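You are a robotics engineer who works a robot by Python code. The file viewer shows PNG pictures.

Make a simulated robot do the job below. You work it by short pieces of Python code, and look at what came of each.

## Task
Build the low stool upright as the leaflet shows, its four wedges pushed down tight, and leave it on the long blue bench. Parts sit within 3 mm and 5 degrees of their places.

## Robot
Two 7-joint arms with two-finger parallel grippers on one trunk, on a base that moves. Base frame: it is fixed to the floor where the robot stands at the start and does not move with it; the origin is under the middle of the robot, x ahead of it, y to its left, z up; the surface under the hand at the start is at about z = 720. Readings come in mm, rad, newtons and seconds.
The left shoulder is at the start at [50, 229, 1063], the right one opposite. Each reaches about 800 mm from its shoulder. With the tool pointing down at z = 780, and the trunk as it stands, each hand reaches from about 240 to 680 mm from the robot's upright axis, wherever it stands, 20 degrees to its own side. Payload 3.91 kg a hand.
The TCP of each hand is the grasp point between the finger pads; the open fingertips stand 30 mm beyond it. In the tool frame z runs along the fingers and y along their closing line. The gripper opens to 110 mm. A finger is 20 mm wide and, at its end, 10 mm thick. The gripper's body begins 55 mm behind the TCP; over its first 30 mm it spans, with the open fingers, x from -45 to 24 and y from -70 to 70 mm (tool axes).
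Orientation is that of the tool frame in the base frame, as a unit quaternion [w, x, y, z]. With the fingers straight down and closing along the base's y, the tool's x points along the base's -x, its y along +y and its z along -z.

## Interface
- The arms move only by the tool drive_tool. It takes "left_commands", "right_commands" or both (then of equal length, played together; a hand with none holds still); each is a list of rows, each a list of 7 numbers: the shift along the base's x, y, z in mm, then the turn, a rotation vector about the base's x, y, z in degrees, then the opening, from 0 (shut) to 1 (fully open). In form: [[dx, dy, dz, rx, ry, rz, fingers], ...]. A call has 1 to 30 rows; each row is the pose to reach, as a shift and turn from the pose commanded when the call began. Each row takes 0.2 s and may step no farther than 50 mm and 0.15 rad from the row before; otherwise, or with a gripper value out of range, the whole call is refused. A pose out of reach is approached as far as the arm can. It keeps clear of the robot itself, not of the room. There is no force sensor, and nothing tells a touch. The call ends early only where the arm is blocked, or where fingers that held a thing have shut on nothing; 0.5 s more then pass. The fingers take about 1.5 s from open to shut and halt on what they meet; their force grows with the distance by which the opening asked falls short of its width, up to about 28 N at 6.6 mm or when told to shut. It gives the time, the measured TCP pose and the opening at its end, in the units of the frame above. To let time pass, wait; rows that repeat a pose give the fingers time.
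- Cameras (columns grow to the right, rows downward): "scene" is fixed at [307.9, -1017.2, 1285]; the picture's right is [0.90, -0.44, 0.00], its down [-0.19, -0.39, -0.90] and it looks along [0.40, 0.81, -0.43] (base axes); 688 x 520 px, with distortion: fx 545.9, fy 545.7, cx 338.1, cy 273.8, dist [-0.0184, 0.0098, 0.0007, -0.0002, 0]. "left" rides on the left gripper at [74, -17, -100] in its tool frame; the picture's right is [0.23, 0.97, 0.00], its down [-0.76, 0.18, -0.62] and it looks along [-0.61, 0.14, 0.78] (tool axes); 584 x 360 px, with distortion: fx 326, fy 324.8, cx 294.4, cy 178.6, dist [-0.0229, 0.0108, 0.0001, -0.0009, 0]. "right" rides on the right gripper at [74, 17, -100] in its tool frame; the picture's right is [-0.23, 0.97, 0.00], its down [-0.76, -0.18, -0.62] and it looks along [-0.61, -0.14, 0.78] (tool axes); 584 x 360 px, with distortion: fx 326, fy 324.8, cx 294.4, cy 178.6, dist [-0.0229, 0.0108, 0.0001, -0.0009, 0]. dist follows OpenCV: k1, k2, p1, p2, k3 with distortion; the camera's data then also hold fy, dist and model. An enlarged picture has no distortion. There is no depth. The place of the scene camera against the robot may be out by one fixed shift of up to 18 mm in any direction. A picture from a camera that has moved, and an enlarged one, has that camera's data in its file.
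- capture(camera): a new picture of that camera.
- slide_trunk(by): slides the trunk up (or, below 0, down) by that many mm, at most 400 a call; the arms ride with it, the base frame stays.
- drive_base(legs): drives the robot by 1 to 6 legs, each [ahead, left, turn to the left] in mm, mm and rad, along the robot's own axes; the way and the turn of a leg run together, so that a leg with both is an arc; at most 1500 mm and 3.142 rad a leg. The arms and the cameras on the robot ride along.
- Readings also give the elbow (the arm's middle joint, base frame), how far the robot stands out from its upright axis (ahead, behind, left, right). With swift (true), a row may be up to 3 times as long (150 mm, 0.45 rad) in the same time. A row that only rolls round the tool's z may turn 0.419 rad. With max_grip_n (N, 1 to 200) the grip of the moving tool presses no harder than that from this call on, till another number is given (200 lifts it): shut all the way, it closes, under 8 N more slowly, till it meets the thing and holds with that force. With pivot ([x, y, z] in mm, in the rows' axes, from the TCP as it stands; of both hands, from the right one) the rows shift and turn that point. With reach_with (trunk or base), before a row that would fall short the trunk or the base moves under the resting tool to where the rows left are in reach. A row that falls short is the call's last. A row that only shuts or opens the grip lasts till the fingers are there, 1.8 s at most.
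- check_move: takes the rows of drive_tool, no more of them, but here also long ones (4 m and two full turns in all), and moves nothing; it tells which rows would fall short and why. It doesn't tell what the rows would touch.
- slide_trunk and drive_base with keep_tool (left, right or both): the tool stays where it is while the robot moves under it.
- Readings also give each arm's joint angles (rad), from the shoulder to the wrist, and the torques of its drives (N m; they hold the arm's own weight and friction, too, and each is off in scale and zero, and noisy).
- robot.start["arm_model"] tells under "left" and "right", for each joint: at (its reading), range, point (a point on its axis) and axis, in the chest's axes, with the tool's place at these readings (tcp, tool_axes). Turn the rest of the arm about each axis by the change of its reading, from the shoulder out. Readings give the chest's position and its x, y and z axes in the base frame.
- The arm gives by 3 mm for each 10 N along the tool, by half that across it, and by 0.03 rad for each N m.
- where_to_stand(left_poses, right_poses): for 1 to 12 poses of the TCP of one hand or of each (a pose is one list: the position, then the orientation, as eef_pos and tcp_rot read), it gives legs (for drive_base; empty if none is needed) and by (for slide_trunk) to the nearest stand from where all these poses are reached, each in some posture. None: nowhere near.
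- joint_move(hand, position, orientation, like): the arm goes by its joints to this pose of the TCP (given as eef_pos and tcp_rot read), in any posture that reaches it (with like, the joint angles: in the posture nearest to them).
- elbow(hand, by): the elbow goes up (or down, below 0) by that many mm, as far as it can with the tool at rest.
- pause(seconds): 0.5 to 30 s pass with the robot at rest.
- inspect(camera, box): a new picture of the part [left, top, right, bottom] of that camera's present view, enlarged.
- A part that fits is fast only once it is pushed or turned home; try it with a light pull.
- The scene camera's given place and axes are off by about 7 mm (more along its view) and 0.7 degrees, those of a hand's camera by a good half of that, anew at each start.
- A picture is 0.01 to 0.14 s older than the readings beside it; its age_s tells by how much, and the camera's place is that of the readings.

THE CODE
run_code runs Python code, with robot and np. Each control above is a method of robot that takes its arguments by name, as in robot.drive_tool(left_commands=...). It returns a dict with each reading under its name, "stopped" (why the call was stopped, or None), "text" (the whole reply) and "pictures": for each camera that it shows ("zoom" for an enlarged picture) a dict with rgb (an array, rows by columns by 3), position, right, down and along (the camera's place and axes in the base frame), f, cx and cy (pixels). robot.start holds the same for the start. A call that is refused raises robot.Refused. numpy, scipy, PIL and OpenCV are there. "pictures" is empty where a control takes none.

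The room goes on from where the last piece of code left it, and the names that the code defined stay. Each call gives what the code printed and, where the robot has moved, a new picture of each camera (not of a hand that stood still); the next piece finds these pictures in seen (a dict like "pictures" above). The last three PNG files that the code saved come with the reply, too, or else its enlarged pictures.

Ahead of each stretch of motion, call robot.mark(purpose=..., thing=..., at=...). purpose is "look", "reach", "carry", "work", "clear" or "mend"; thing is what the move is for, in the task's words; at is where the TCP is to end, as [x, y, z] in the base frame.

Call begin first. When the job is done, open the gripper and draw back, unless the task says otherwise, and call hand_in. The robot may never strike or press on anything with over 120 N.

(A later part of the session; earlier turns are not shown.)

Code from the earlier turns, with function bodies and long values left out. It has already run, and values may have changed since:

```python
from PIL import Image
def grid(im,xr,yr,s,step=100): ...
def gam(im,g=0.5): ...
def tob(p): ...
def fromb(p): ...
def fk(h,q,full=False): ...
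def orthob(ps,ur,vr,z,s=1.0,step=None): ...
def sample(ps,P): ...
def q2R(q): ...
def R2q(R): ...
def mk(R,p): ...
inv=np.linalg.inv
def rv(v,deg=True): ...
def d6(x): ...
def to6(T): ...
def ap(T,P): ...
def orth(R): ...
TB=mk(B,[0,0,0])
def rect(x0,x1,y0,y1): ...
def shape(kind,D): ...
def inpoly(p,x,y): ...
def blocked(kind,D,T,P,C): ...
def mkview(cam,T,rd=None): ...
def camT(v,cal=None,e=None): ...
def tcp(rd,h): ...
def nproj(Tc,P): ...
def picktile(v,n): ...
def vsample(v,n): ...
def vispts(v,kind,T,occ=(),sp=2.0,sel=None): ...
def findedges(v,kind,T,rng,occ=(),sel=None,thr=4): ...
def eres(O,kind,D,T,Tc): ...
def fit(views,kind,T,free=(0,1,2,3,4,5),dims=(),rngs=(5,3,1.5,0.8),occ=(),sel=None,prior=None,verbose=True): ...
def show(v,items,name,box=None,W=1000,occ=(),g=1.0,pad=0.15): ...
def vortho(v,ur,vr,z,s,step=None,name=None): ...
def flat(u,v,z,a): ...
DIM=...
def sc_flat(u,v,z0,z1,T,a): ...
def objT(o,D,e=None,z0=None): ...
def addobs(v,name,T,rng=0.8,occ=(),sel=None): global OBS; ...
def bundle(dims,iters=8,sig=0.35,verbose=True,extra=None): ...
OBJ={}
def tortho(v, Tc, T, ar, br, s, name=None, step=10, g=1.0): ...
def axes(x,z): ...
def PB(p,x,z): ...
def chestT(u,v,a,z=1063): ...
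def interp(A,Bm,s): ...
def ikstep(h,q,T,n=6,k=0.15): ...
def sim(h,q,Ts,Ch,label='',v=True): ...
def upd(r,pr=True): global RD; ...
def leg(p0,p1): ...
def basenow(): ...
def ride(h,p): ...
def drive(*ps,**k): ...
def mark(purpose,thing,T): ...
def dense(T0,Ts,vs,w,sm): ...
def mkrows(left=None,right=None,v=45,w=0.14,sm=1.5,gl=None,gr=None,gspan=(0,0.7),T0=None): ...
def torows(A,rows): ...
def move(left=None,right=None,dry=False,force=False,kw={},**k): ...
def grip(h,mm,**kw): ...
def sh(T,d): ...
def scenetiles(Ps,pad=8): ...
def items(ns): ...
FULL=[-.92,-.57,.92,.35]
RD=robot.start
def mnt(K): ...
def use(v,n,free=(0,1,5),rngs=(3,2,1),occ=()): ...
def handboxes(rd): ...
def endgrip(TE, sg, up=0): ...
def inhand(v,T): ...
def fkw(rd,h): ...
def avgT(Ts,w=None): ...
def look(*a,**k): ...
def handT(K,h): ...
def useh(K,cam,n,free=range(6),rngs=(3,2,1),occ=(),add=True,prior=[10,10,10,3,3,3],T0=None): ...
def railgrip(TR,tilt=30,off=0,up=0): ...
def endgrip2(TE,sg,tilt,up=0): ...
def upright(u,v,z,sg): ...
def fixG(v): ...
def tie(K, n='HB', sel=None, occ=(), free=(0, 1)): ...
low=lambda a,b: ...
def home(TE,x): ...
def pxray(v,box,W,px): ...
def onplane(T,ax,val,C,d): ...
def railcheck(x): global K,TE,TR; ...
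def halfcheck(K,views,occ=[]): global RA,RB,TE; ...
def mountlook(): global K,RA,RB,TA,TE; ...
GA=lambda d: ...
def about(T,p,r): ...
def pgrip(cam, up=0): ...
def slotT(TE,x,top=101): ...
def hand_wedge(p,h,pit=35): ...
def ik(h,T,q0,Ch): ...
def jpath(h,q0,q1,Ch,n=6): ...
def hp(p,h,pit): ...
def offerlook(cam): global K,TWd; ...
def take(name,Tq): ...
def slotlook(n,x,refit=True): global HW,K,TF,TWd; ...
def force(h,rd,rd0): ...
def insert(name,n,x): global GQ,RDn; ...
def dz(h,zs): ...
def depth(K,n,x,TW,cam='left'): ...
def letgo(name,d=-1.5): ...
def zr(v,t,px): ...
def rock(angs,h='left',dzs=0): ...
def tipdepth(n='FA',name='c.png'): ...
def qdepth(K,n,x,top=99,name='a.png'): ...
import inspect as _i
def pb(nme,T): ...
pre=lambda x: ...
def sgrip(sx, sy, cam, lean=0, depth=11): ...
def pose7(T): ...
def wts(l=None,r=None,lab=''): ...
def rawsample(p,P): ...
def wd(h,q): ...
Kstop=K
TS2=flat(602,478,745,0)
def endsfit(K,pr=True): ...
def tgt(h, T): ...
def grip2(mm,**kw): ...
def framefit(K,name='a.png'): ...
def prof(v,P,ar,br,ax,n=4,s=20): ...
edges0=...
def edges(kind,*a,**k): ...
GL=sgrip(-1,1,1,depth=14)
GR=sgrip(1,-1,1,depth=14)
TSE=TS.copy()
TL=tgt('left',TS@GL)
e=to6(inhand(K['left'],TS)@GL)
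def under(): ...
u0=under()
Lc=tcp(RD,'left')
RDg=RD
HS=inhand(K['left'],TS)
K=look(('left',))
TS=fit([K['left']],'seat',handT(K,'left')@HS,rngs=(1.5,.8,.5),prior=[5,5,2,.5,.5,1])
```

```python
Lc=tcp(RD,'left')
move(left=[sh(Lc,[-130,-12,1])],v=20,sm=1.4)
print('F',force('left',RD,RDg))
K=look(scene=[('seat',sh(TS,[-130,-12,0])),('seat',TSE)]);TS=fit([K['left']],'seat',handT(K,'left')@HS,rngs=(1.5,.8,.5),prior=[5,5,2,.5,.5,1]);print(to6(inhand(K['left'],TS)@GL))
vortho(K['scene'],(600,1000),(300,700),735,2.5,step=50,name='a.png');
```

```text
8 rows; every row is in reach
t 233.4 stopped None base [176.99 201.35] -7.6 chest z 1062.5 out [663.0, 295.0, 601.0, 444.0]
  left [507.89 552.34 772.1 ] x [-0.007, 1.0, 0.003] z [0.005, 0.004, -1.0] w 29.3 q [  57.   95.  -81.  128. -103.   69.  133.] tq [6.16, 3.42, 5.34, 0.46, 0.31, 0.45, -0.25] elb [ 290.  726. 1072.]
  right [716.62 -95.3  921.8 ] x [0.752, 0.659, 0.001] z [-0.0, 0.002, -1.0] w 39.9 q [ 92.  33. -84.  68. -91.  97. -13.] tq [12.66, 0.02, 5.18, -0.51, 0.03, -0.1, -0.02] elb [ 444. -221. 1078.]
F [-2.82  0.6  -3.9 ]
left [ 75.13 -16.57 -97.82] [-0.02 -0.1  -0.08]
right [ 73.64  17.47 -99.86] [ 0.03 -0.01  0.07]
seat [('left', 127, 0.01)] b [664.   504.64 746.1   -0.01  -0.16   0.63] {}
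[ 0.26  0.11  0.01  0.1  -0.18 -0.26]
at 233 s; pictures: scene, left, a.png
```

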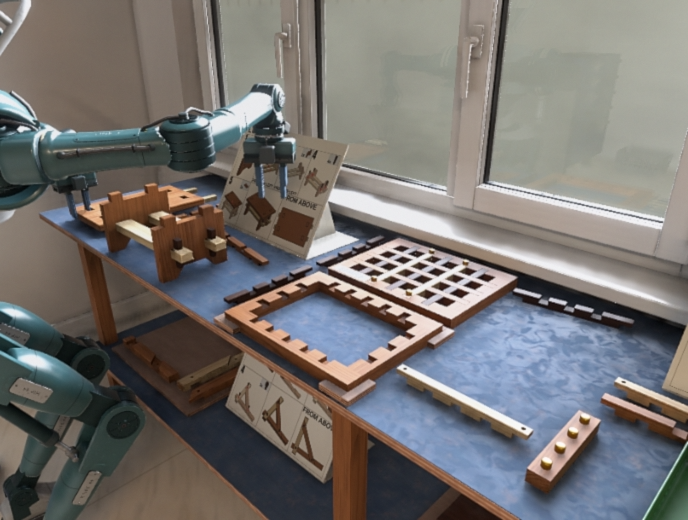

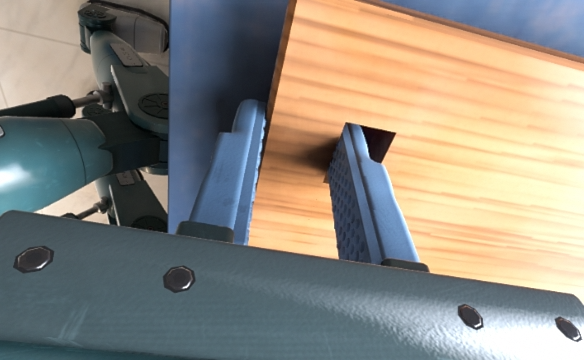

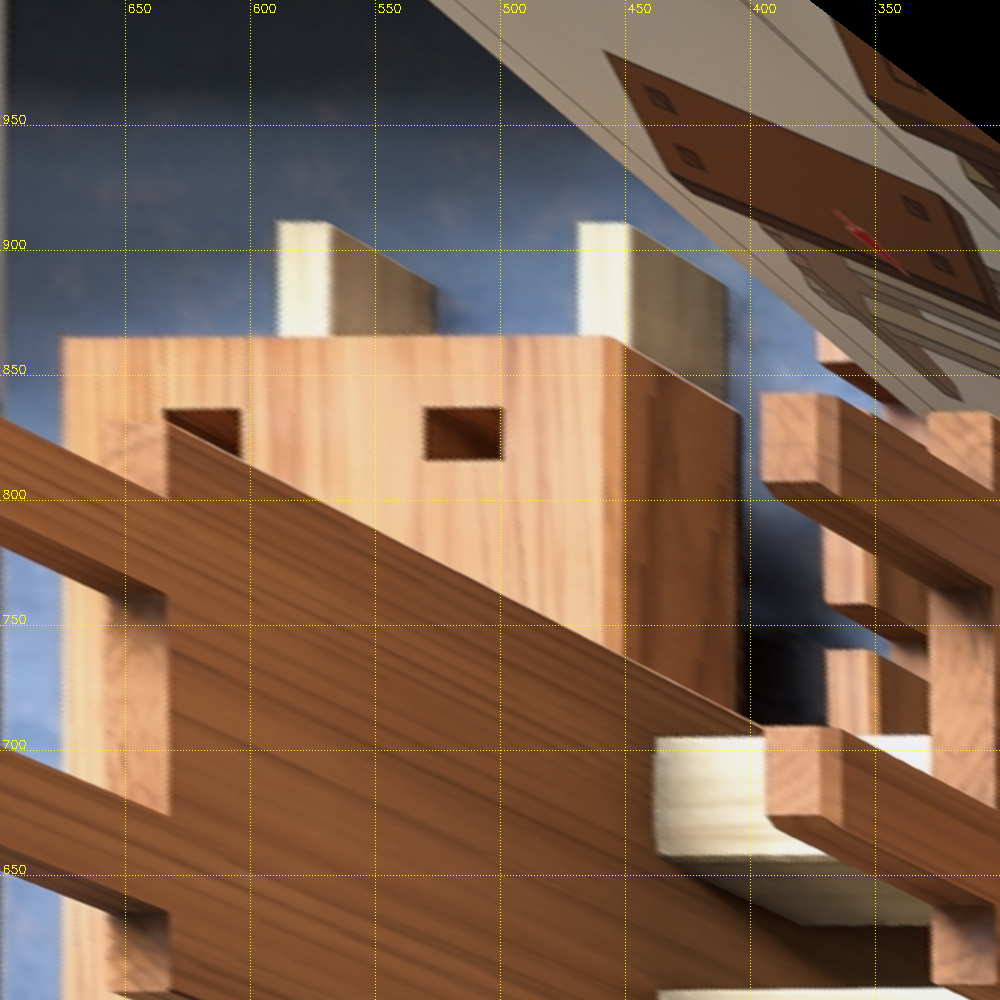

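```python
ST7=(131,197,47);C7=chestT(*ST7,1063)
pb('right after',ride('right',ST7))
mark('reach','seat',TS2@GR)
drive((137,186,8),ST7,keep_tool='left')
K=look(scene=[('seat',TS)]);TS=fit([K['left']],'seat',handT(K,'left')@HS,rngs=(1.5,.8,.5),prior=[5,5,2,.5,.5,1]);print(to6(inhand(K['left'],TS)@GL))
TSr=fit([K['right']],'seat',TS,rngs=(4,2,1,.5),prior=[5,5,2,.5,.5,1])
show(K['right'],[('seat',TSr)],'a.png',box=FULL,W=1000,g=.8);
```

```text
right after [685.4 465.  921.8] x [-0.1   0.99  0.  ] z [-0.  0. -1.]
t 241.9 stopped None base [125.41 197.43] 47.9 chest z 1065.5 out [663.0, 295.0, 295.0, 445.0]
  left [503.8  557.03 770.9 ] x [-0.005, 1.0, 0.002] z [-0.001, 0.002, -1.0] w 29.3 q [  75.    0.  -85.   59. -105.   86.  102.] tq [20.77, -1.46, 5.64, -0.09, -0.48, -0.22, 0.31] elb [208. 595. 986.]
  right [679.43 472.44 922.4 ] x [-0.11, 0.994, 0.001] z [-0.003, 0.0, -1.0] w 39.9 q [ 92.  33. -84.  68. -91.  97. -13.] tq [12.2, 0.25, 5.17, -0.43, 0.0, -0.16, -0.1] elb [ 627.  178. 1078.]
left [ 72.66 -15.96 -99.16] [ 0.08 -0.13  0.02]
right [ 72.54  16.99 -98.3 ] [ 0.08  0.2  -0.06]
seat [('left', 130, 0.01)] b [659.69 507.41 744.71  -0.03   0.09   0.26] {}
[ 0.22 -0.02  0.19 -0.01 -0.13 -0.01]
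seat [('right', 245, 0.11)] b [659.24 507.16 745.46  -0.39  -0.48   0.27] {}
at 242 s; pictures: scene, right, left, a.png
```

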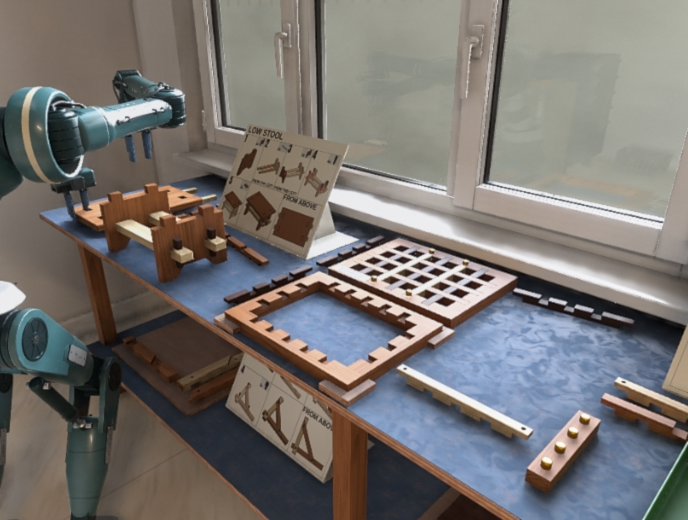

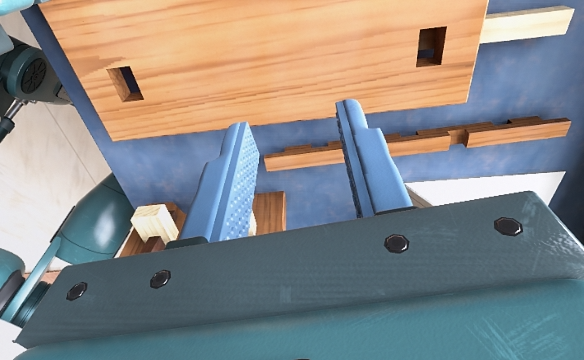

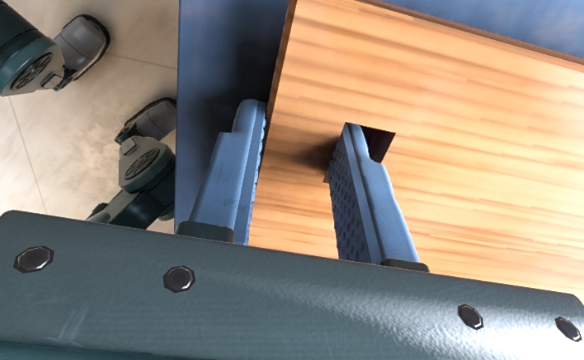

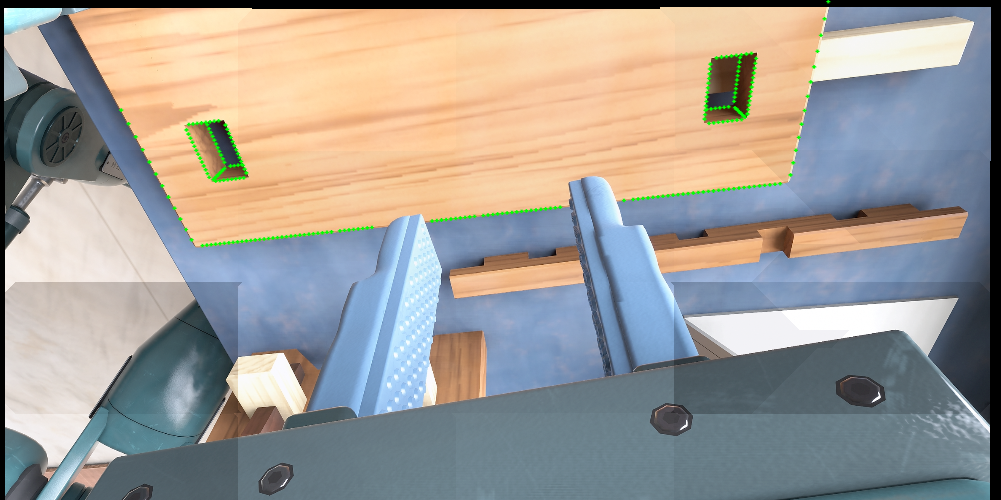

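```python
Lc=tcp(RD,'left');D=[-56,-8,0];TS2=sh(flat(659.4,507.3,745.3,.27),D)
TR=tgt('right',TS2@GR)
mark('reach','seat',TR)
move(left=[sh(Lc,[-56,-8,1.8])],right=[sh(TR,[-5,2,75]),sh(TR,[0,0,32])],v={'left':12,'right':[30,16]},sm=1.3)
K=look();TS=fit([K['left']],'seat',handT(K,'left')@HS,rngs=(1.5,.8,.5),prior=[5,5,2,.5,.5,1]);print(to6(inhand(K['left'],TS)@GL))
TSr=fit([K['right']],'seat',TS,rngs=(3,1.5,.8,.5),prior=[5,5,2,.2,.2,1]);print(to6(inhand(K['right'],TSr)@GR))
show(K['right'],[('seat',TSr)],'a.png',box=FULL,W=1000,g=.8);
```

```text
8 rows; every row is in reach
t 244.0 stopped None base [125.41 197.43] 47.9 chest z 1065.5 out [704.0, 295.0, 330.0, 428.0]
  left [449.82 548.01 771.6 ] x [-0.011, 1.0, 0.002] z [-0.001, 0.002, -1.0] w 29.3 q [  73.   11.  -86.   79. -106.   88.  111.] tq [18.24, -1.55, 6.35, 1.45, 0.15, 0.4, -0.19] elb [162. 633. 979.]
  right [757.58 450.61 802.8 ] x [-0.009, 1.0, -0.0] z [0.003, -0.0, -1.0] w 39.9 q [ 81.  31. -87.  50. -95.  84. -24.] tq [13.39, 0.86, 4.29, 0.28, -0.05, -0.08, 0.01] elb [ 625.  186. 1024.]
left [ 74.96 -18.13 -98.46] [ 0.1  -0.15  0.08]
right [ 74.7   18.1  -99.99] [-0.1  -0.1   0.04]
seat [('left', 130, 0.01)] b [605.08 500.47 745.1    0.01   0.02   0.67] {}
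[ 0.19 -0.    0.33 -0.06 -0.1  -0.09]
seat [('right', 123, 0.04)] b [604.78 500.33 745.22   0.01   0.02   0.55] {}
[ 0.89  2.36 32.12  0.12  0.07 -0.06]
at 244 s; pictures: scene, right, left, a.png
```

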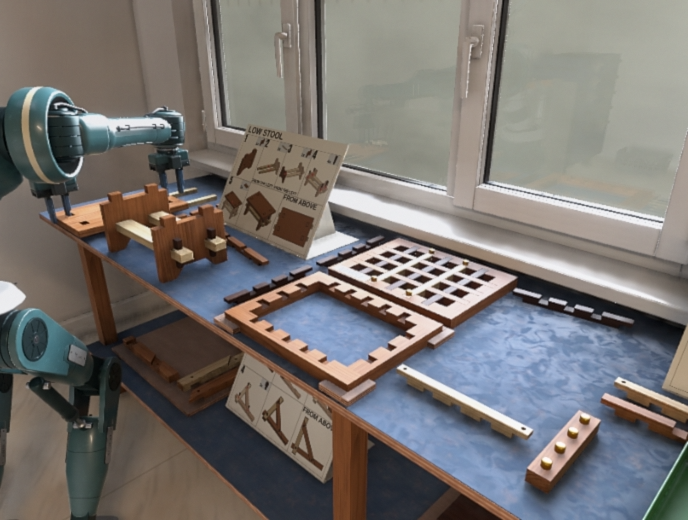

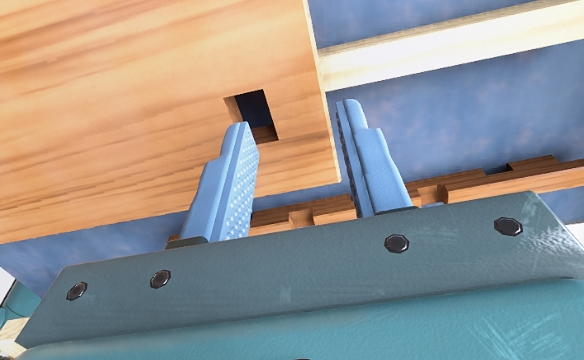

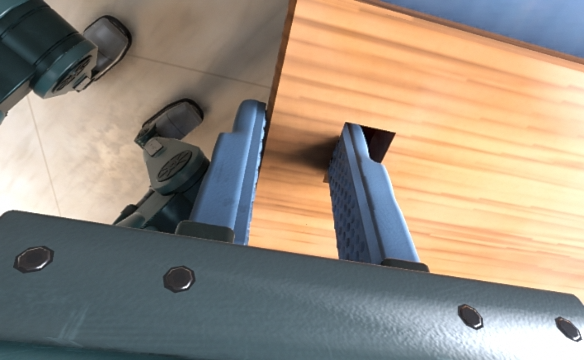

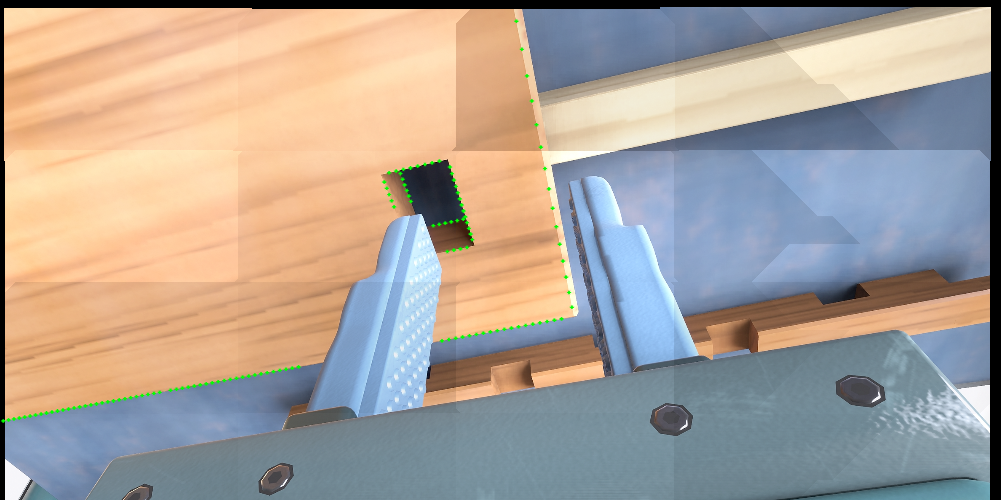

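```python
TR=tgt('right',TSr@GR)
move(right=[sh(TR,[0,0,18]),TR],v=[9,9],sm=1.0)
HSS={'left':inv(GL),'right':inv(GR)}
def seatfit(K,hs=('left','right'),pr=(.5,.5)):
    o={}
    for h in hs:
        o[h]=fit([K[h]],'seat',handT(K,h)@HSS[h],rngs=(2,1,.5),prior=[5,5,2,*pr,1],verbose=False);HSS[h]=inhand(K[h],o[h])
        print(h,'seat',to6(inv(TB)@o[h]),'grip',to6(HSS[h]@(GL if h=='left' else GR)))
    return o
K=look();S=seatfit(K);e=to6(HSS['right']@GR);RD0=RD
if abs(e[0])<3 and abs(e[1])<2 and abs(e[2])<1.3: grip('right',0)
K=look();S=seatfit(K)
show(K['right'],[('seat',S['right'])],'a.png',box=FULL,W=1000,g=.8);
```

```text
5 rows; every row is in reach
t 245.3 stopped None base [125.41 197.43] 47.9 chest z 1065.5 out [706.0, 295.0, 330.0, 419.0]
  left [449.82 548.01 771.7 ] x [-0.011, 1.0, 0.002] z [-0.001, 0.002, -1.0] w 29.3 q [  73.   11.  -86.   79. -106.   88.  111.] tq [18.78, -1.72, 6.55, 1.39, 0.15, 0.27, -0.2] elb [162. 633. 979.]
  right [761.32 451.33 770.3 ] x [-0.009, 1.0, 0.0] z [0.0, 0.0, -1.0] w 39.9 q [ 78.  29. -87.  46. -95.  81. -26.] tq [13.06, 0.38, 4.2, 0.03, -0.05, -0.13, -0.04] elb [ 615.  194. 1011.]
left [ 74.96 -18.13 -98.56] [ 0.11 -0.17  0.08]
right [ 73.85  16.44 -99.7 ] [-0.07  0.08  0.18]
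left seat [604.96 500.48 744.98   0.11   0.07   0.65] grip [ 0.18  0.    0.34 -0.04 -0.02 -0.08]
right seat [605.33 500.64 745.54   0.37   0.03   0.61] grip [ 0.94 -0.11 -0.51  0.08  0.43 -0.12]
t 246.3 stopped None base [125.41 197.43] 47.9 chest z 1065.5 out [706.0, 295.0, 330.0, 419.0]
  left [449.82 548.01 771.7 ] x [-0.011, 1.0, 0.002] z [-0.001, 0.002, -1.0] w 29.3 q [  73.   11.  -86.   79. -106.   88.  111.] tq [18.5, -1.44, 6.45, 1.4, 0.12, 0.27, -0.17] elb [162. 633. 979.]
  right [761.97 450.78 770.7 ] x [-0.007, 1.0, 0.003] z [-0.01, 0.003, -1.0] w 29.3 q [ 78.  29. -87.  46. -95.  81. -26.] tq [13.07, 1.09, 3.76, -0.28, -0.16, -0.17, -0.03] elb [ 615.  194. 1011.]
left [ 74.96 -18.13 -98.56] [ 0.1  -0.16  0.08]
right [  73.59   16.13 -100.43] [ 0.07  0.2  -0.1 ]
left seat [605.13 500.42 745.04   0.1    0.04   0.67] grip [ 0.17  0.01  0.37 -0.05 -0.02 -0.09]
right seat [605.87 500.44 746.3    0.38   0.22   0.54] grip [ 0.99 -0.1  -0.05 -0.27  0.17 -0.09]
at 246 s; pictures: scene, right, a.png
```

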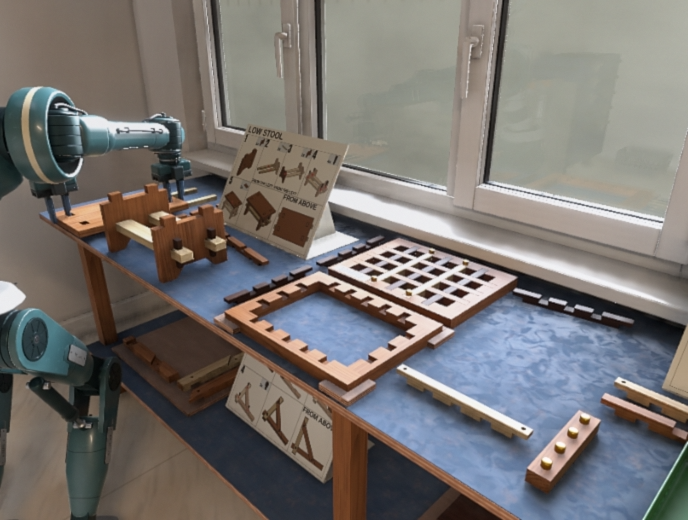

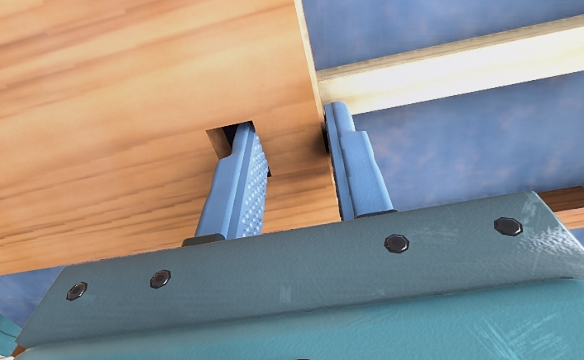

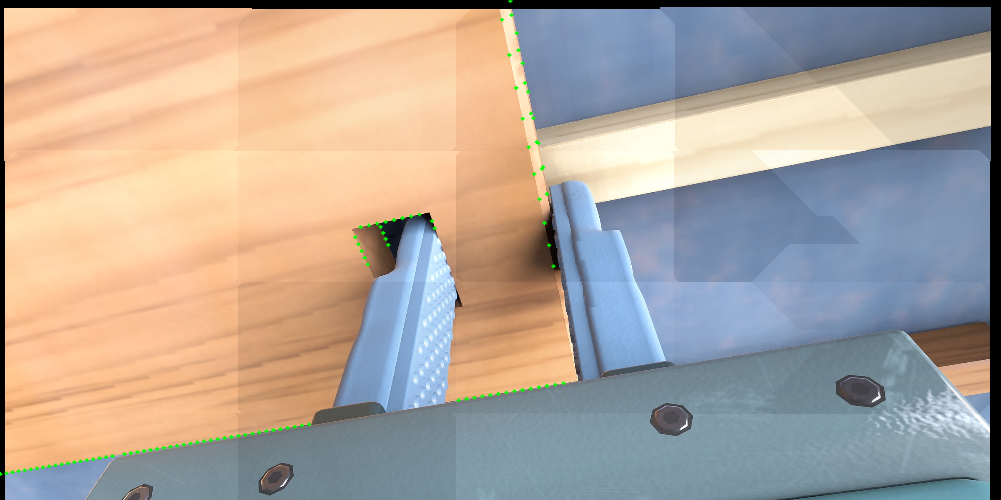

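```python
def both(S0,Ts,v=25,w=.06,sm=1.4,dry=False,pr=False):
    rows=mkrows(left=Ts,v=v,w=w,sm=sm,T0={'left':S0})[0]['left'][1];k={}
    for h in('left','right'):
        A=tcp(RD,h);k[h+'_commands']=torows(A,[(T@inv(S0)@A,0) for T,g in rows])
    if pr: print(np.array([to6(inv(TB)@T) for T,g in rows]))
    c=robot.check_move(**k)['text'];print(len(rows),'rows;',c)
    if dry or not c.startswith('every row'): return
    return upd(robot.drive_tool(**k))
S0=flat(605.4,500.4,745.3,.6)
OBJ['FA']['T']=OBJ['FA']['T']@d6([.4,0,0,0,.2,0]);OBJ['FB']['T']=OBJ['FB']['T']@d6([-.1,0,.4,0,0,0])
c=tob((OBJ['FA']['T'][:3,3]+OBJ['FB']['T'][:3,3])/2);print(c,tob(OBJ['FA']['T'][:3,3]),tob(OBJ['FB']['T'][:3,3]))
TFIN=flat(c[0],c[1],860,-89.6)
Cn=chestT(*basenow(),1065);ST8=(127,186,-3);C8=chestT(*ST8,1065);Thov=Cn@inv(C8)@sh(TFIN,[0,0,46]);pb('Thov',Thov)
way=[sh(S0,[0,0,10]),sh(S0,[-8,0,50]),sh(interp(S0,Thov,.45),[0,5,72]),Thov]
both(S0,way,v=[6,18,25,25],dry=True,pr=True)
for h in('left','right'): sim(h,RD[h+'_joint angles'],[T@inv(S0)@tcp(RD,h) for T in way],Cn,h)
```

```text
[557.2 150.  720. ] [558.   19.8 720. ] [556.4 280.2 720. ]
Thov [424.54 508.69 906.  ] x [ 0.78 -0.62  0.  ] z [0. 0. 1.]
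[[605.4  500.4  747.51   0.     0.     0.6 ]
 [605.27 500.4  753.53   0.     0.     0.6 ]
 [603.38 500.4  765.36   0.     0.     0.6 ]
 [599.92 500.4  782.69   0.     0.     0.6 ]
 [592.79 500.98 800.4    0.     0.    -0.56]
 [579.23 502.56 818.65   0.     0.    -3.78]
 [565.69 504.17 836.05   0.     0.    -7.04]
 [551.45 505.87 854.36   0.     0.   -10.47]
 [537.2  507.56 872.67   0.     0.   -13.9 ]
 [522.62 508.88 887.62   0.     0.   -17.33]
 [507.83 509.06 892.28   0.     0.   -20.59]
 [492.04 508.99 894.88   0.     0.   -24.02]
 [476.25 508.92 897.48   0.     0.   -27.45]
 [460.46 508.85 900.08   0.     0.   -30.88]
 [445.46 508.78 902.55   0.     0.   -34.14]
 [430.47 508.72 905.02   0.     0.   -37.39]
 [424.54 508.69 906.     0.     0.   -38.68]]
17 rows; every row is in reach
left left [  75.   10.  -87.   79. -104.   88.  111.] margin 27 j 6 err 0.0 travel 6 elbow [162. 634. 988.]
left left [  80.   12.  -86.   83. -100.   91.  113.] margin 24 j 6 err 0.0 travel 20 elbow [ 157.  644. 1012.]
left left [ 90.  24. -82.  91. -90.  98.  92.] margin 17 j 6 err 0.0 travel 72 elbow [ 102.  677. 1067.]
left left [ 93.  36. -84.  97. -87.  98.  65.] margin 17 j 6 err 0.0 travel 53 elbow [  41.  694. 1081.]
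right right [ 79.  30. -87.  45. -94.  82. -27.] margin 33 j 6 err 0.0 travel 4 elbow [ 614.  193. 1015.]
right right [ 83.  32. -87.  51. -93.  86. -23.] margin 29 j 6 err 0.0 travel 21 elbow [ 621.  182. 1034.]
right right [ 92.  45. -86.  87. -89.  96.  17.] margin 19 j 6 err 0.0 travel 114 elbow [ 638.  115. 1074.]
right right [ 96.  48. -86. 118. -82.  95.  67.] margin 19 j 6 err 0.0 travel 97 elbow [ 638.   97. 1089.]
at 246 s; pictures: scene
```

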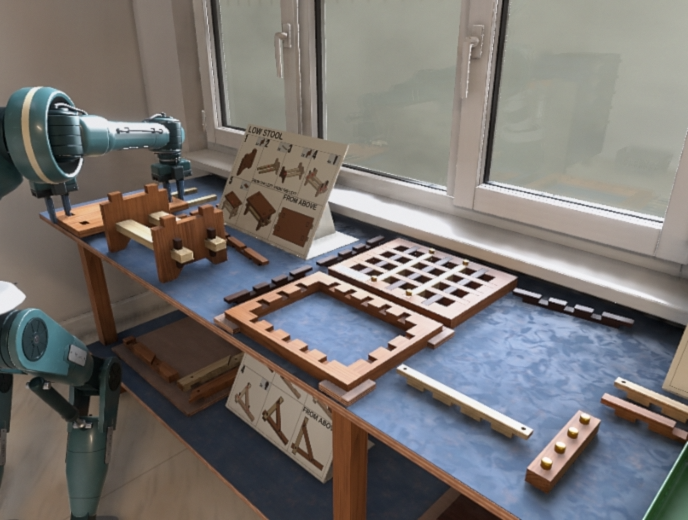

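```python
mark('carry','seat',TFIN@GL)
both(S0,way,v=[6,18,25,25])
K=look();S=seatfit(K)
```

```text
17 rows; every row is in reach
t 250.2 stopped None base [125.41 197.43] 47.9 chest z 1065.3 out [570.0, 295.0, 464.0, 504.0]
  left [334.04 643.61 933.9 ] x [0.631, 0.776, 0.003] z [0.001, 0.002, -1.0] w 29.3 q [ 89.  37. -79.  98. -89. 101.  64.] tq [18.21, 0.62, 6.96, -1.8, -0.43, 0.95, -0.28] elb [  41.  692. 1066.]
  right [513.92 371.1  931.3 ] x [0.626, 0.779, 0.0] z [0.0, 0.0, -1.0] w 29.3 q [ 92.  47. -82. 118. -84.  98.  68.] tq [10.37, 0.92, 5.77, -1.3, -0.23, 0.57, 0.12] elb [ 641.  104. 1076.]
left [ 73.61 -16.46 -99.79] [ 0.05 -0.04  0.01]
right [ 73.3   16.45 -99.2 ] [ 0.04 -0.11  0.01]
left seat [424.25 507.63 907.49   0.29  -0.11 -38.69] grip [ 0.16  0.05  0.58 -0.03  0.13 -0.41]
right seat [424.48 508.06 906.79   0.63   0.18 -38.74] grip [ 0.83  0.13  0.16  0.34  0.52 -0.09]
at 250 s; pictures: scene, right, left, 2436_zoom.png, 2437_zoom.png, 2438_zoom.png
```

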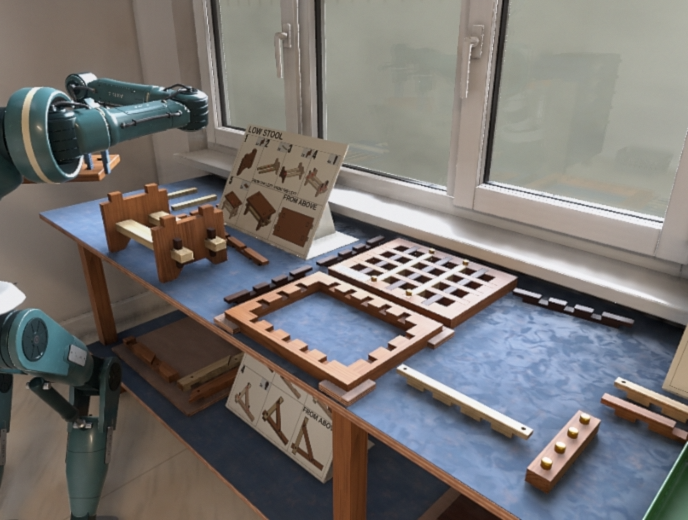

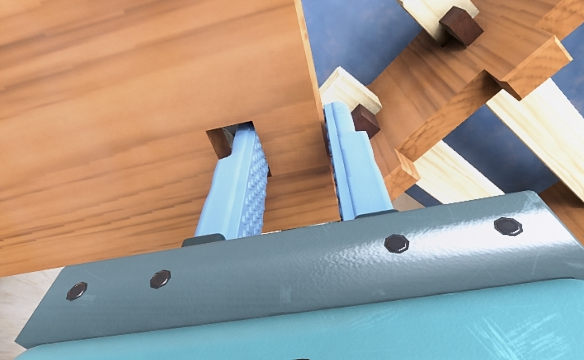

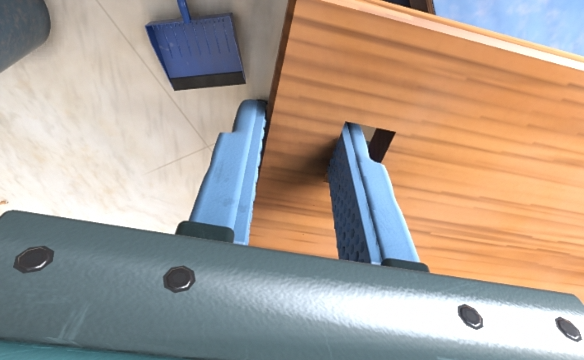

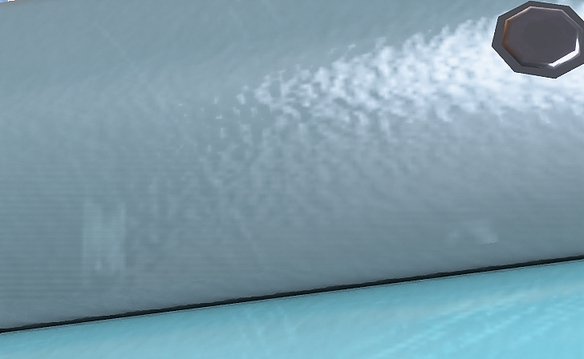

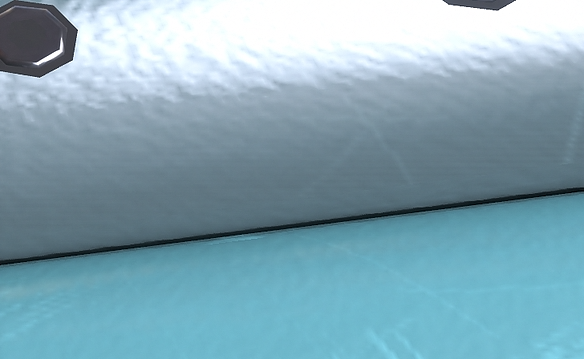

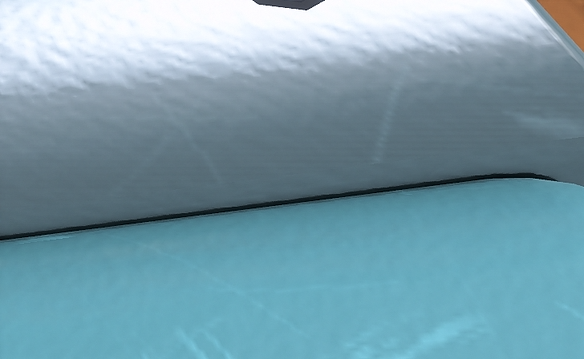

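```python
Klift=K;T0=OBJ['FB']['T'];occ=[('rail',home(T0,s)) for s in(45,-45)]+[('wedge',slotT(T0,s,99)) for s in(45,-45)]+[('seat',S['right'])]
TFB=fit([K['right']],'end',T0,rngs=(3,1.5,.8,.5),occ=occ,prior=[10,3,10,1,2,.3]);print('FB',to6(inv(T0)@TFB));ws=[]
for s in (45,-45):
    W_=fit([K['right']],'wedge',slotT(TFB,s,99),free=(0,2),rngs=(2,1,.6),occ=[('rail',home(TFB,s)),('seat',S['right'])]);print(s,to6(inv(slotT(TFB,s))@W_));ws.append(('wedge',W_))
show(K['right'],[('end',TFB)]+ws+[('rail',home(TFB,s)) for s in(45,-45)],'a.png',box=[0,-.56,.9,.1],W=1100,g=.8)
drive(ST8)
```

```text
end [('right', 218, 0.02)] b [ 555.99  280.26  719.4     0.57 -127.   -127.01] {}
FB [ 0.41 -0.6   0.06 -0.    0.13  0.01]
wedge [('right', 30, 0.02)] b [511.27 289.84 818.53  -0.41  90.01   0.42] {}
45 [ 1.88 -0.    0.35 -0.    0.    0.  ]
wedge [('right', 56, 0.05)] b [601.28 290.67 818.22  -0.41  90.01   0.42] {}
-45 [ 2.17  0.    0.37 -0.    0.    0.  ]
t 252.9 stopped None base [126.59 182.43] -3.0 chest z 1065.3 out [570.0, 295.0, 465.0, 504.0]
  left [609.03 308.85 932.8 ] x [1.0, 0.004, 0.002] z [0.002, -0.0, -1.0] w 29.3 q [ 89.  37. -79.  98. -89. 101.  65.] tq [17.63, 1.23, 6.8, -1.8, -0.48, 0.92, -0.26] elb [ 462.  564. 1067.]
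  right [509.41  -2.91 932.2 ] x [1.0, 0.004, 0.0] z [0.0, 0.002, -1.0] w 29.3 q [ 92.  47. -82. 118. -84.  98.  68.] tq [9.85, 0.99, 5.92, -1.79, -0.29, 0.59, 0.07] elb [ 380. -274. 1077.]
at 253 s; pictures: scene, right, left, a.png
```

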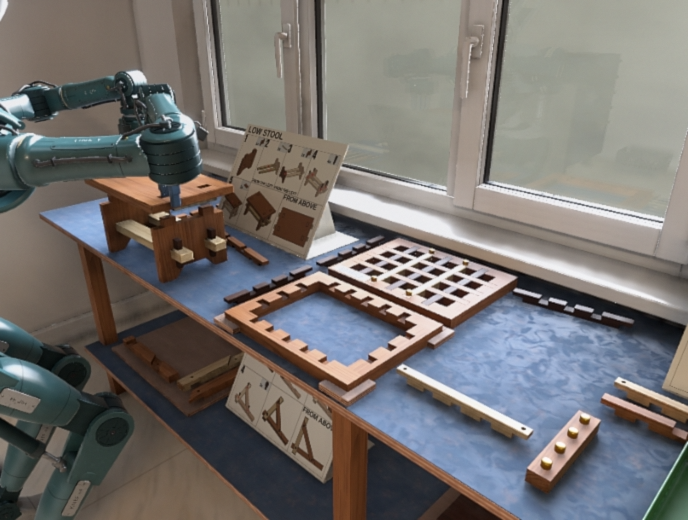

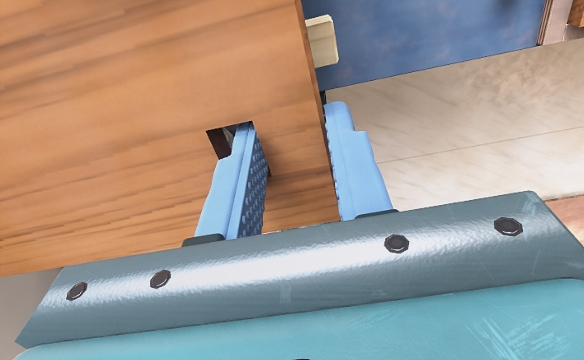

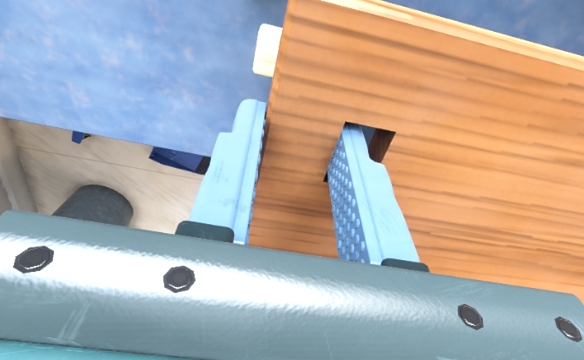

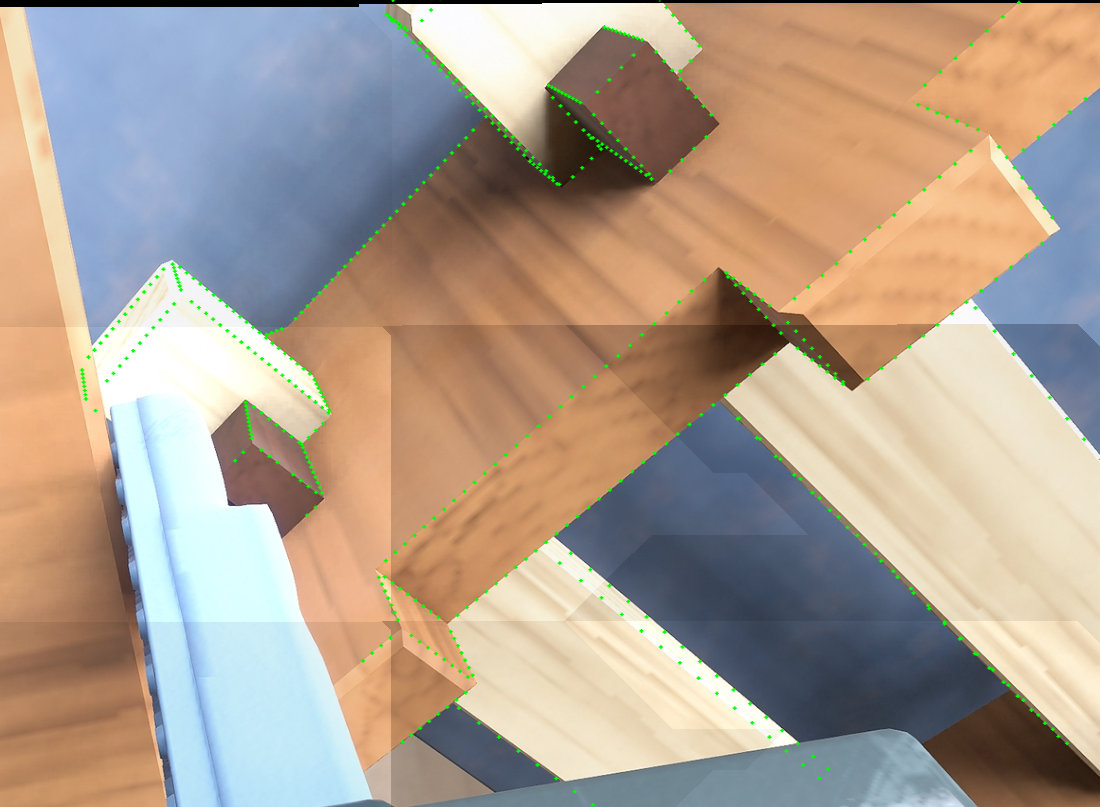

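```python
def align():
    global K,S,S0,TFr,TSs
    K=look(scene=items('FA FB')+[('seat',tcp(RD,'left')@HSS['left'])]);S=seatfit(K,pr=(.1,.1))
    ims=[];d={}
    for h,sx,y in (('left',-1,45),('right',1,-45)):
        v=K[h];g=ap(S[h],[sx*170,y,10]);a=to6(inv(TB)@S[h])[5]
        P=flat(*tob(g)[:2],795,a)@mk(np.diag([sx,-sx,-1.]),[0,0,0])
        ims.append(tortho(v,camT(v),P,(-10,30),(-30,30),12,step=5,g=1.3))
        px=prof(v,P,(7,25),(-6,6),0,3);py=prof(v,P,(3,7),(-25,25),1,4);print(h,'out',px,'\n  across',py)
    Image.fromarray(np.hstack(ims)).save('a.png')
    o={}
    TSs=fit([K['scene']],'seat',S['left'],rngs=(2,1,.6),prior=[3,3,3,.3,.3,.3],verbose=False)
    for n,m in(('FA','FB'),('FB','FA')):
        T0=OBJ[n]['T'];occ=[('rail',home(T0,s)) for s in(45,-45)]+[('end',OBJ[m]['T']),('seat',TSs)]
        o[n]=fit([K['scene']],'end',T0,rngs=(2,1,.6),occ=occ,prior=[3,.3,3,.1,.3,.1],verbose=False);print('scene',n,tob(ap(o[n],[0,150,0])))
    print('scene seat',to6(inv(TB)@TSs),'mortise rows',tob(ap(TSs,[[130,0,-10],[-130,0,-10]])))
    print('hands: mortise rows',tob(ap(S['right'],[130,0,-10])),tob(ap(S['left'],[-130,0,-10])))
    show(K['scene'],[('end',o['FA']),('end',o['FB']),('seat',TSs)],'b.png',W=1100,g=.7,pad=.05)
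    S0=avgT([S['left'],S['right']])
np.set_printoptions(legacy='1.25')
align()
```

```text
Traceback (most recent call last):
  File "code132", line 21, in <module>
    align()
    ~~~~~^^
  File "code132", line 3, in align
    K=look(scene=items('FA FB')+[('seat',tcp(RD,'left')@HSS['left'])]);S=seatfit(K,pr=(.1,.1))
  File "code24", line 12, in look
    K=look0(*a,**k);mnt(K);fixG(K['left']);fixG(K['right']);return K
IndexError: only integers, slices (`:`), ellipsis (`...`), numpy.newaxis (`None`) and integer or boolean arrays are valid indices
at 253 s; pictures: 2479_zoom.png, 2480_zoom.png, 2481_zoom.png
```

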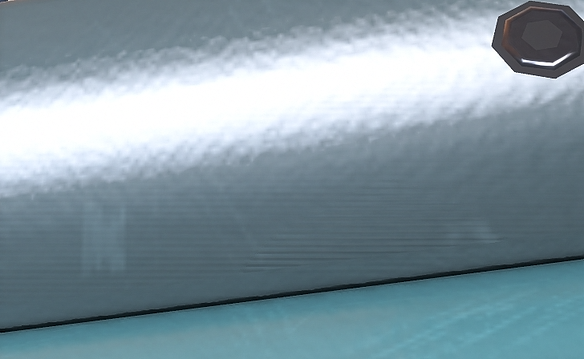

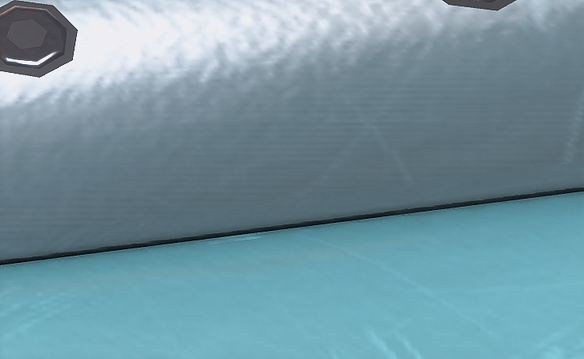

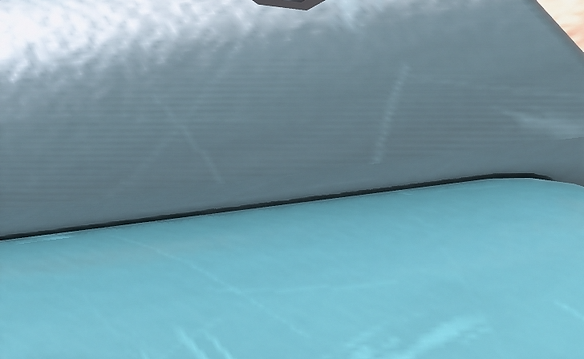

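```python
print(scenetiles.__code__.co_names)
S0=Kstop['scene']
def align():
    global K,S,SN,TSs
    K=look(scene=items('FA FB')+[('seat',tcp(RD,'left')@HSS['left'])]);S=seatfit(K,pr=(.1,.1))
    ims=[];d={}
    for h,sx,y in (('left',-1,45),('right',1,-45)):
        v=K[h];g=ap(S[h],[sx*170,y,10]);a=to6(inv(TB)@S[h])[5]
        P=flat(*tob(g)[:2],795,a)@mk(np.diag([sx,-sx,-1.]),[0,0,0])
        ims.append(tortho(v,camT(v),P,(-10,30),(-30,30),12,step=5,g=1.3))
        px=prof(v,P,(7,25),(-6,6),0,3);py=prof(v,P,(3,7),(-25,25),1,4);print(h,'out',px,'\n  across',py)
    Image.fromarray(np.hstack(ims)).save('a.png')
    o={}
    TSs=fit([K['scene']],'seat',S['left'],rngs=(2,1,.6),prior=[3,3,3,.3,.3,.3],verbose=False)
    for n,m in(('FA','FB'),('FB','FA')):
        T0=OBJ[n]['T'];occ=[('rail',home(T0,s)) for s in(45,-45)]+[('end',OBJ[m]['T']),('seat',TSs)]
        o[n]=fit([K['scene']],'end',T0,rngs=(2,1,.6),occ=occ,prior=[3,.3,3,.1,.3,.1],verbose=False);print('scene',n,tob(ap(o[n],[0,150,0])))
    print('scene seat',to6(inv(TB)@TSs),'mortise rows',tob(ap(TSs,[[130,0,-10],[-130,0,-10]])))
    print('hands: mortise rows',tob(ap(S['right'],[130,0,-10])),tob(ap(S['left'],[-130,0,-10])))
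    show(K['scene'],[('end',o['FA']),('end',o['FB']),('seat',TSs)],'b.png',W=1100,g=.7,pad=.05)
    SN=interp(S['left'],S['right'],.5)
align()
```

```text
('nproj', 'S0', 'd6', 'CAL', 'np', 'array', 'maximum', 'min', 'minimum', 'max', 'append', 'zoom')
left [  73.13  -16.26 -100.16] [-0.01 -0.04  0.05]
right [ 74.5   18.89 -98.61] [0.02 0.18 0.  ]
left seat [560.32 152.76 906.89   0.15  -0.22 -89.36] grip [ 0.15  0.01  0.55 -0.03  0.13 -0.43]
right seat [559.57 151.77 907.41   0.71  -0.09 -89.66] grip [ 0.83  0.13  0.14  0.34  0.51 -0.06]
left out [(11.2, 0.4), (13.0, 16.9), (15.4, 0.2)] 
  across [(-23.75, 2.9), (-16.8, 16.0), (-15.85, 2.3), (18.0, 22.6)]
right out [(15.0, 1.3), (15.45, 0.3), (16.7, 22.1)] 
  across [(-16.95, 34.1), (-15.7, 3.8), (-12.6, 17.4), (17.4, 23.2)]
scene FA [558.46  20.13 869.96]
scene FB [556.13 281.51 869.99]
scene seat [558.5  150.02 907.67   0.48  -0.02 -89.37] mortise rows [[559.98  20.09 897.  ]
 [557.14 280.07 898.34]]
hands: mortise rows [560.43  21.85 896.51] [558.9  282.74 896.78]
at 253 s; pictures: a.png, b.png
```

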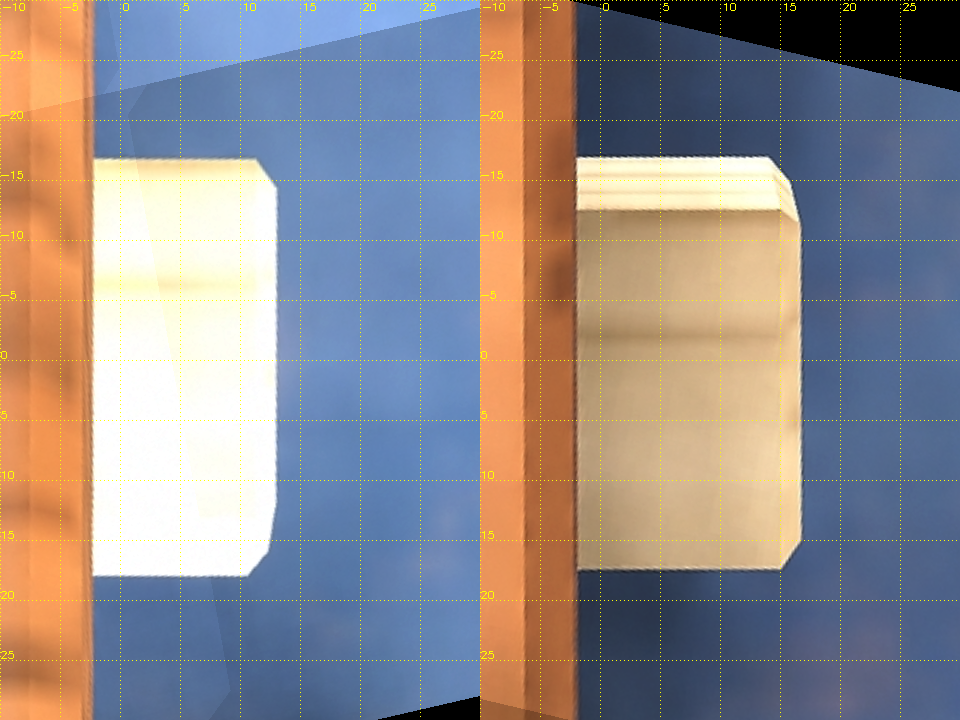

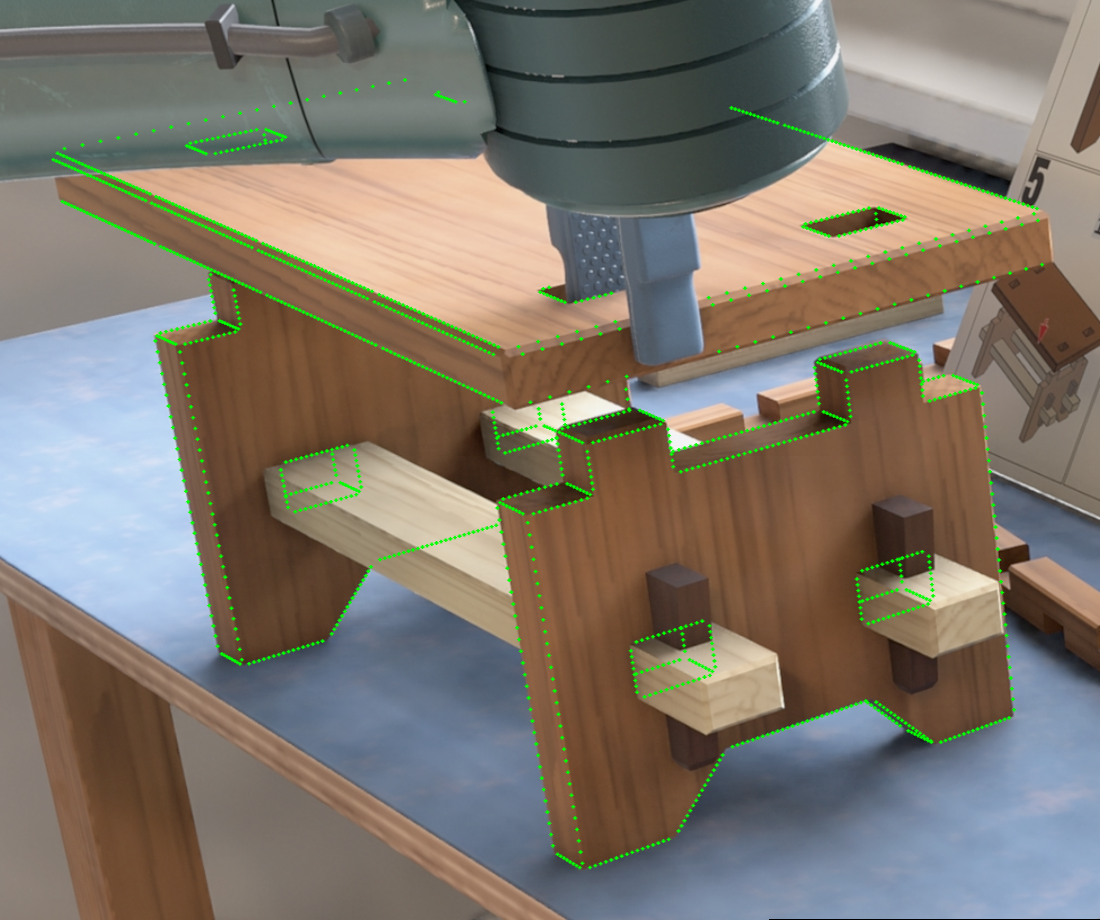

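```python
both(SN,[sh(SN,[-2.2,-1.85,-22.5])],v=8,sm=1.2)
align()
```

```text
4 rows; every row is in reach
t 254.1 stopped None base [126.68 182.39] -3.0 chest z 1065.4 out [567.0, 295.0, 465.0, 508.0]
  left [604.6  305.19 912.6 ] x [1.0, 0.004, 0.004] z [0.004, 0.001, -1.0] w 29.3 q [ 87.  37. -80.  99. -91.  99.  65.] tq [17.91, -0.31, 7.74, -0.65, 0.07, -0.5, -0.01] elb [ 459.  564. 1055.]
  right [508.15  -5.01 909.5 ] x [1.0, 0.006, 0.005] z [0.005, 0.005, -1.0] w 29.3 q [ 90.  48. -83. 120. -87.  96.  68.] tq [9.44, 0.25, 6.22, -0.59, 0.0, -0.1, -0.06] elb [ 380. -276. 1068.]
left [ 74.37 -16.6  -98.56] [ 0.2  -0.03  0.1 ]
right [ 71.9   19.46 -97.75] [-0.06  0.04  0.09]
left seat [556.78 149.54 885.41   0.39  -0.32 -89.4 ] grip [ 0.15 -0.    0.54 -0.03  0.13 -0.41]
right seat [557.22 149.62 885.29   1.07  -0.13 -89.63] grip [ 0.83  0.14  0.15  0.34  0.51 -0.06]
left out [(13.6, 0.9), (15.35, 18.7), (17.05, 0.2)] 
  across [(-14.8, 13.7), (-13.6, 2.3), (-3.65, 1.6), (20.4, 23.9)]
right out [(10.55, 0.4), (12.65, 3.7), (14.4, 20.9)] 
  across [(-20.0, 32.3), (-18.7, 4.1), (-15.5, 16.0), (14.55, 20.0)]
scene FA [558.81  20.91 869.68]
scene FB [556.09 281.82 869.98]
scene seat [555.24 148.99 885.44   0.22  -0.46 -90.24] mortise rows [[554.77  18.96 875.79]
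 [555.85 278.96 875.09]]
hands: mortise rows [558.19  19.73 873.94] [555.49 279.54 875.51]
at 254 s; pictures: scene, right, left, a.png, b.png
```

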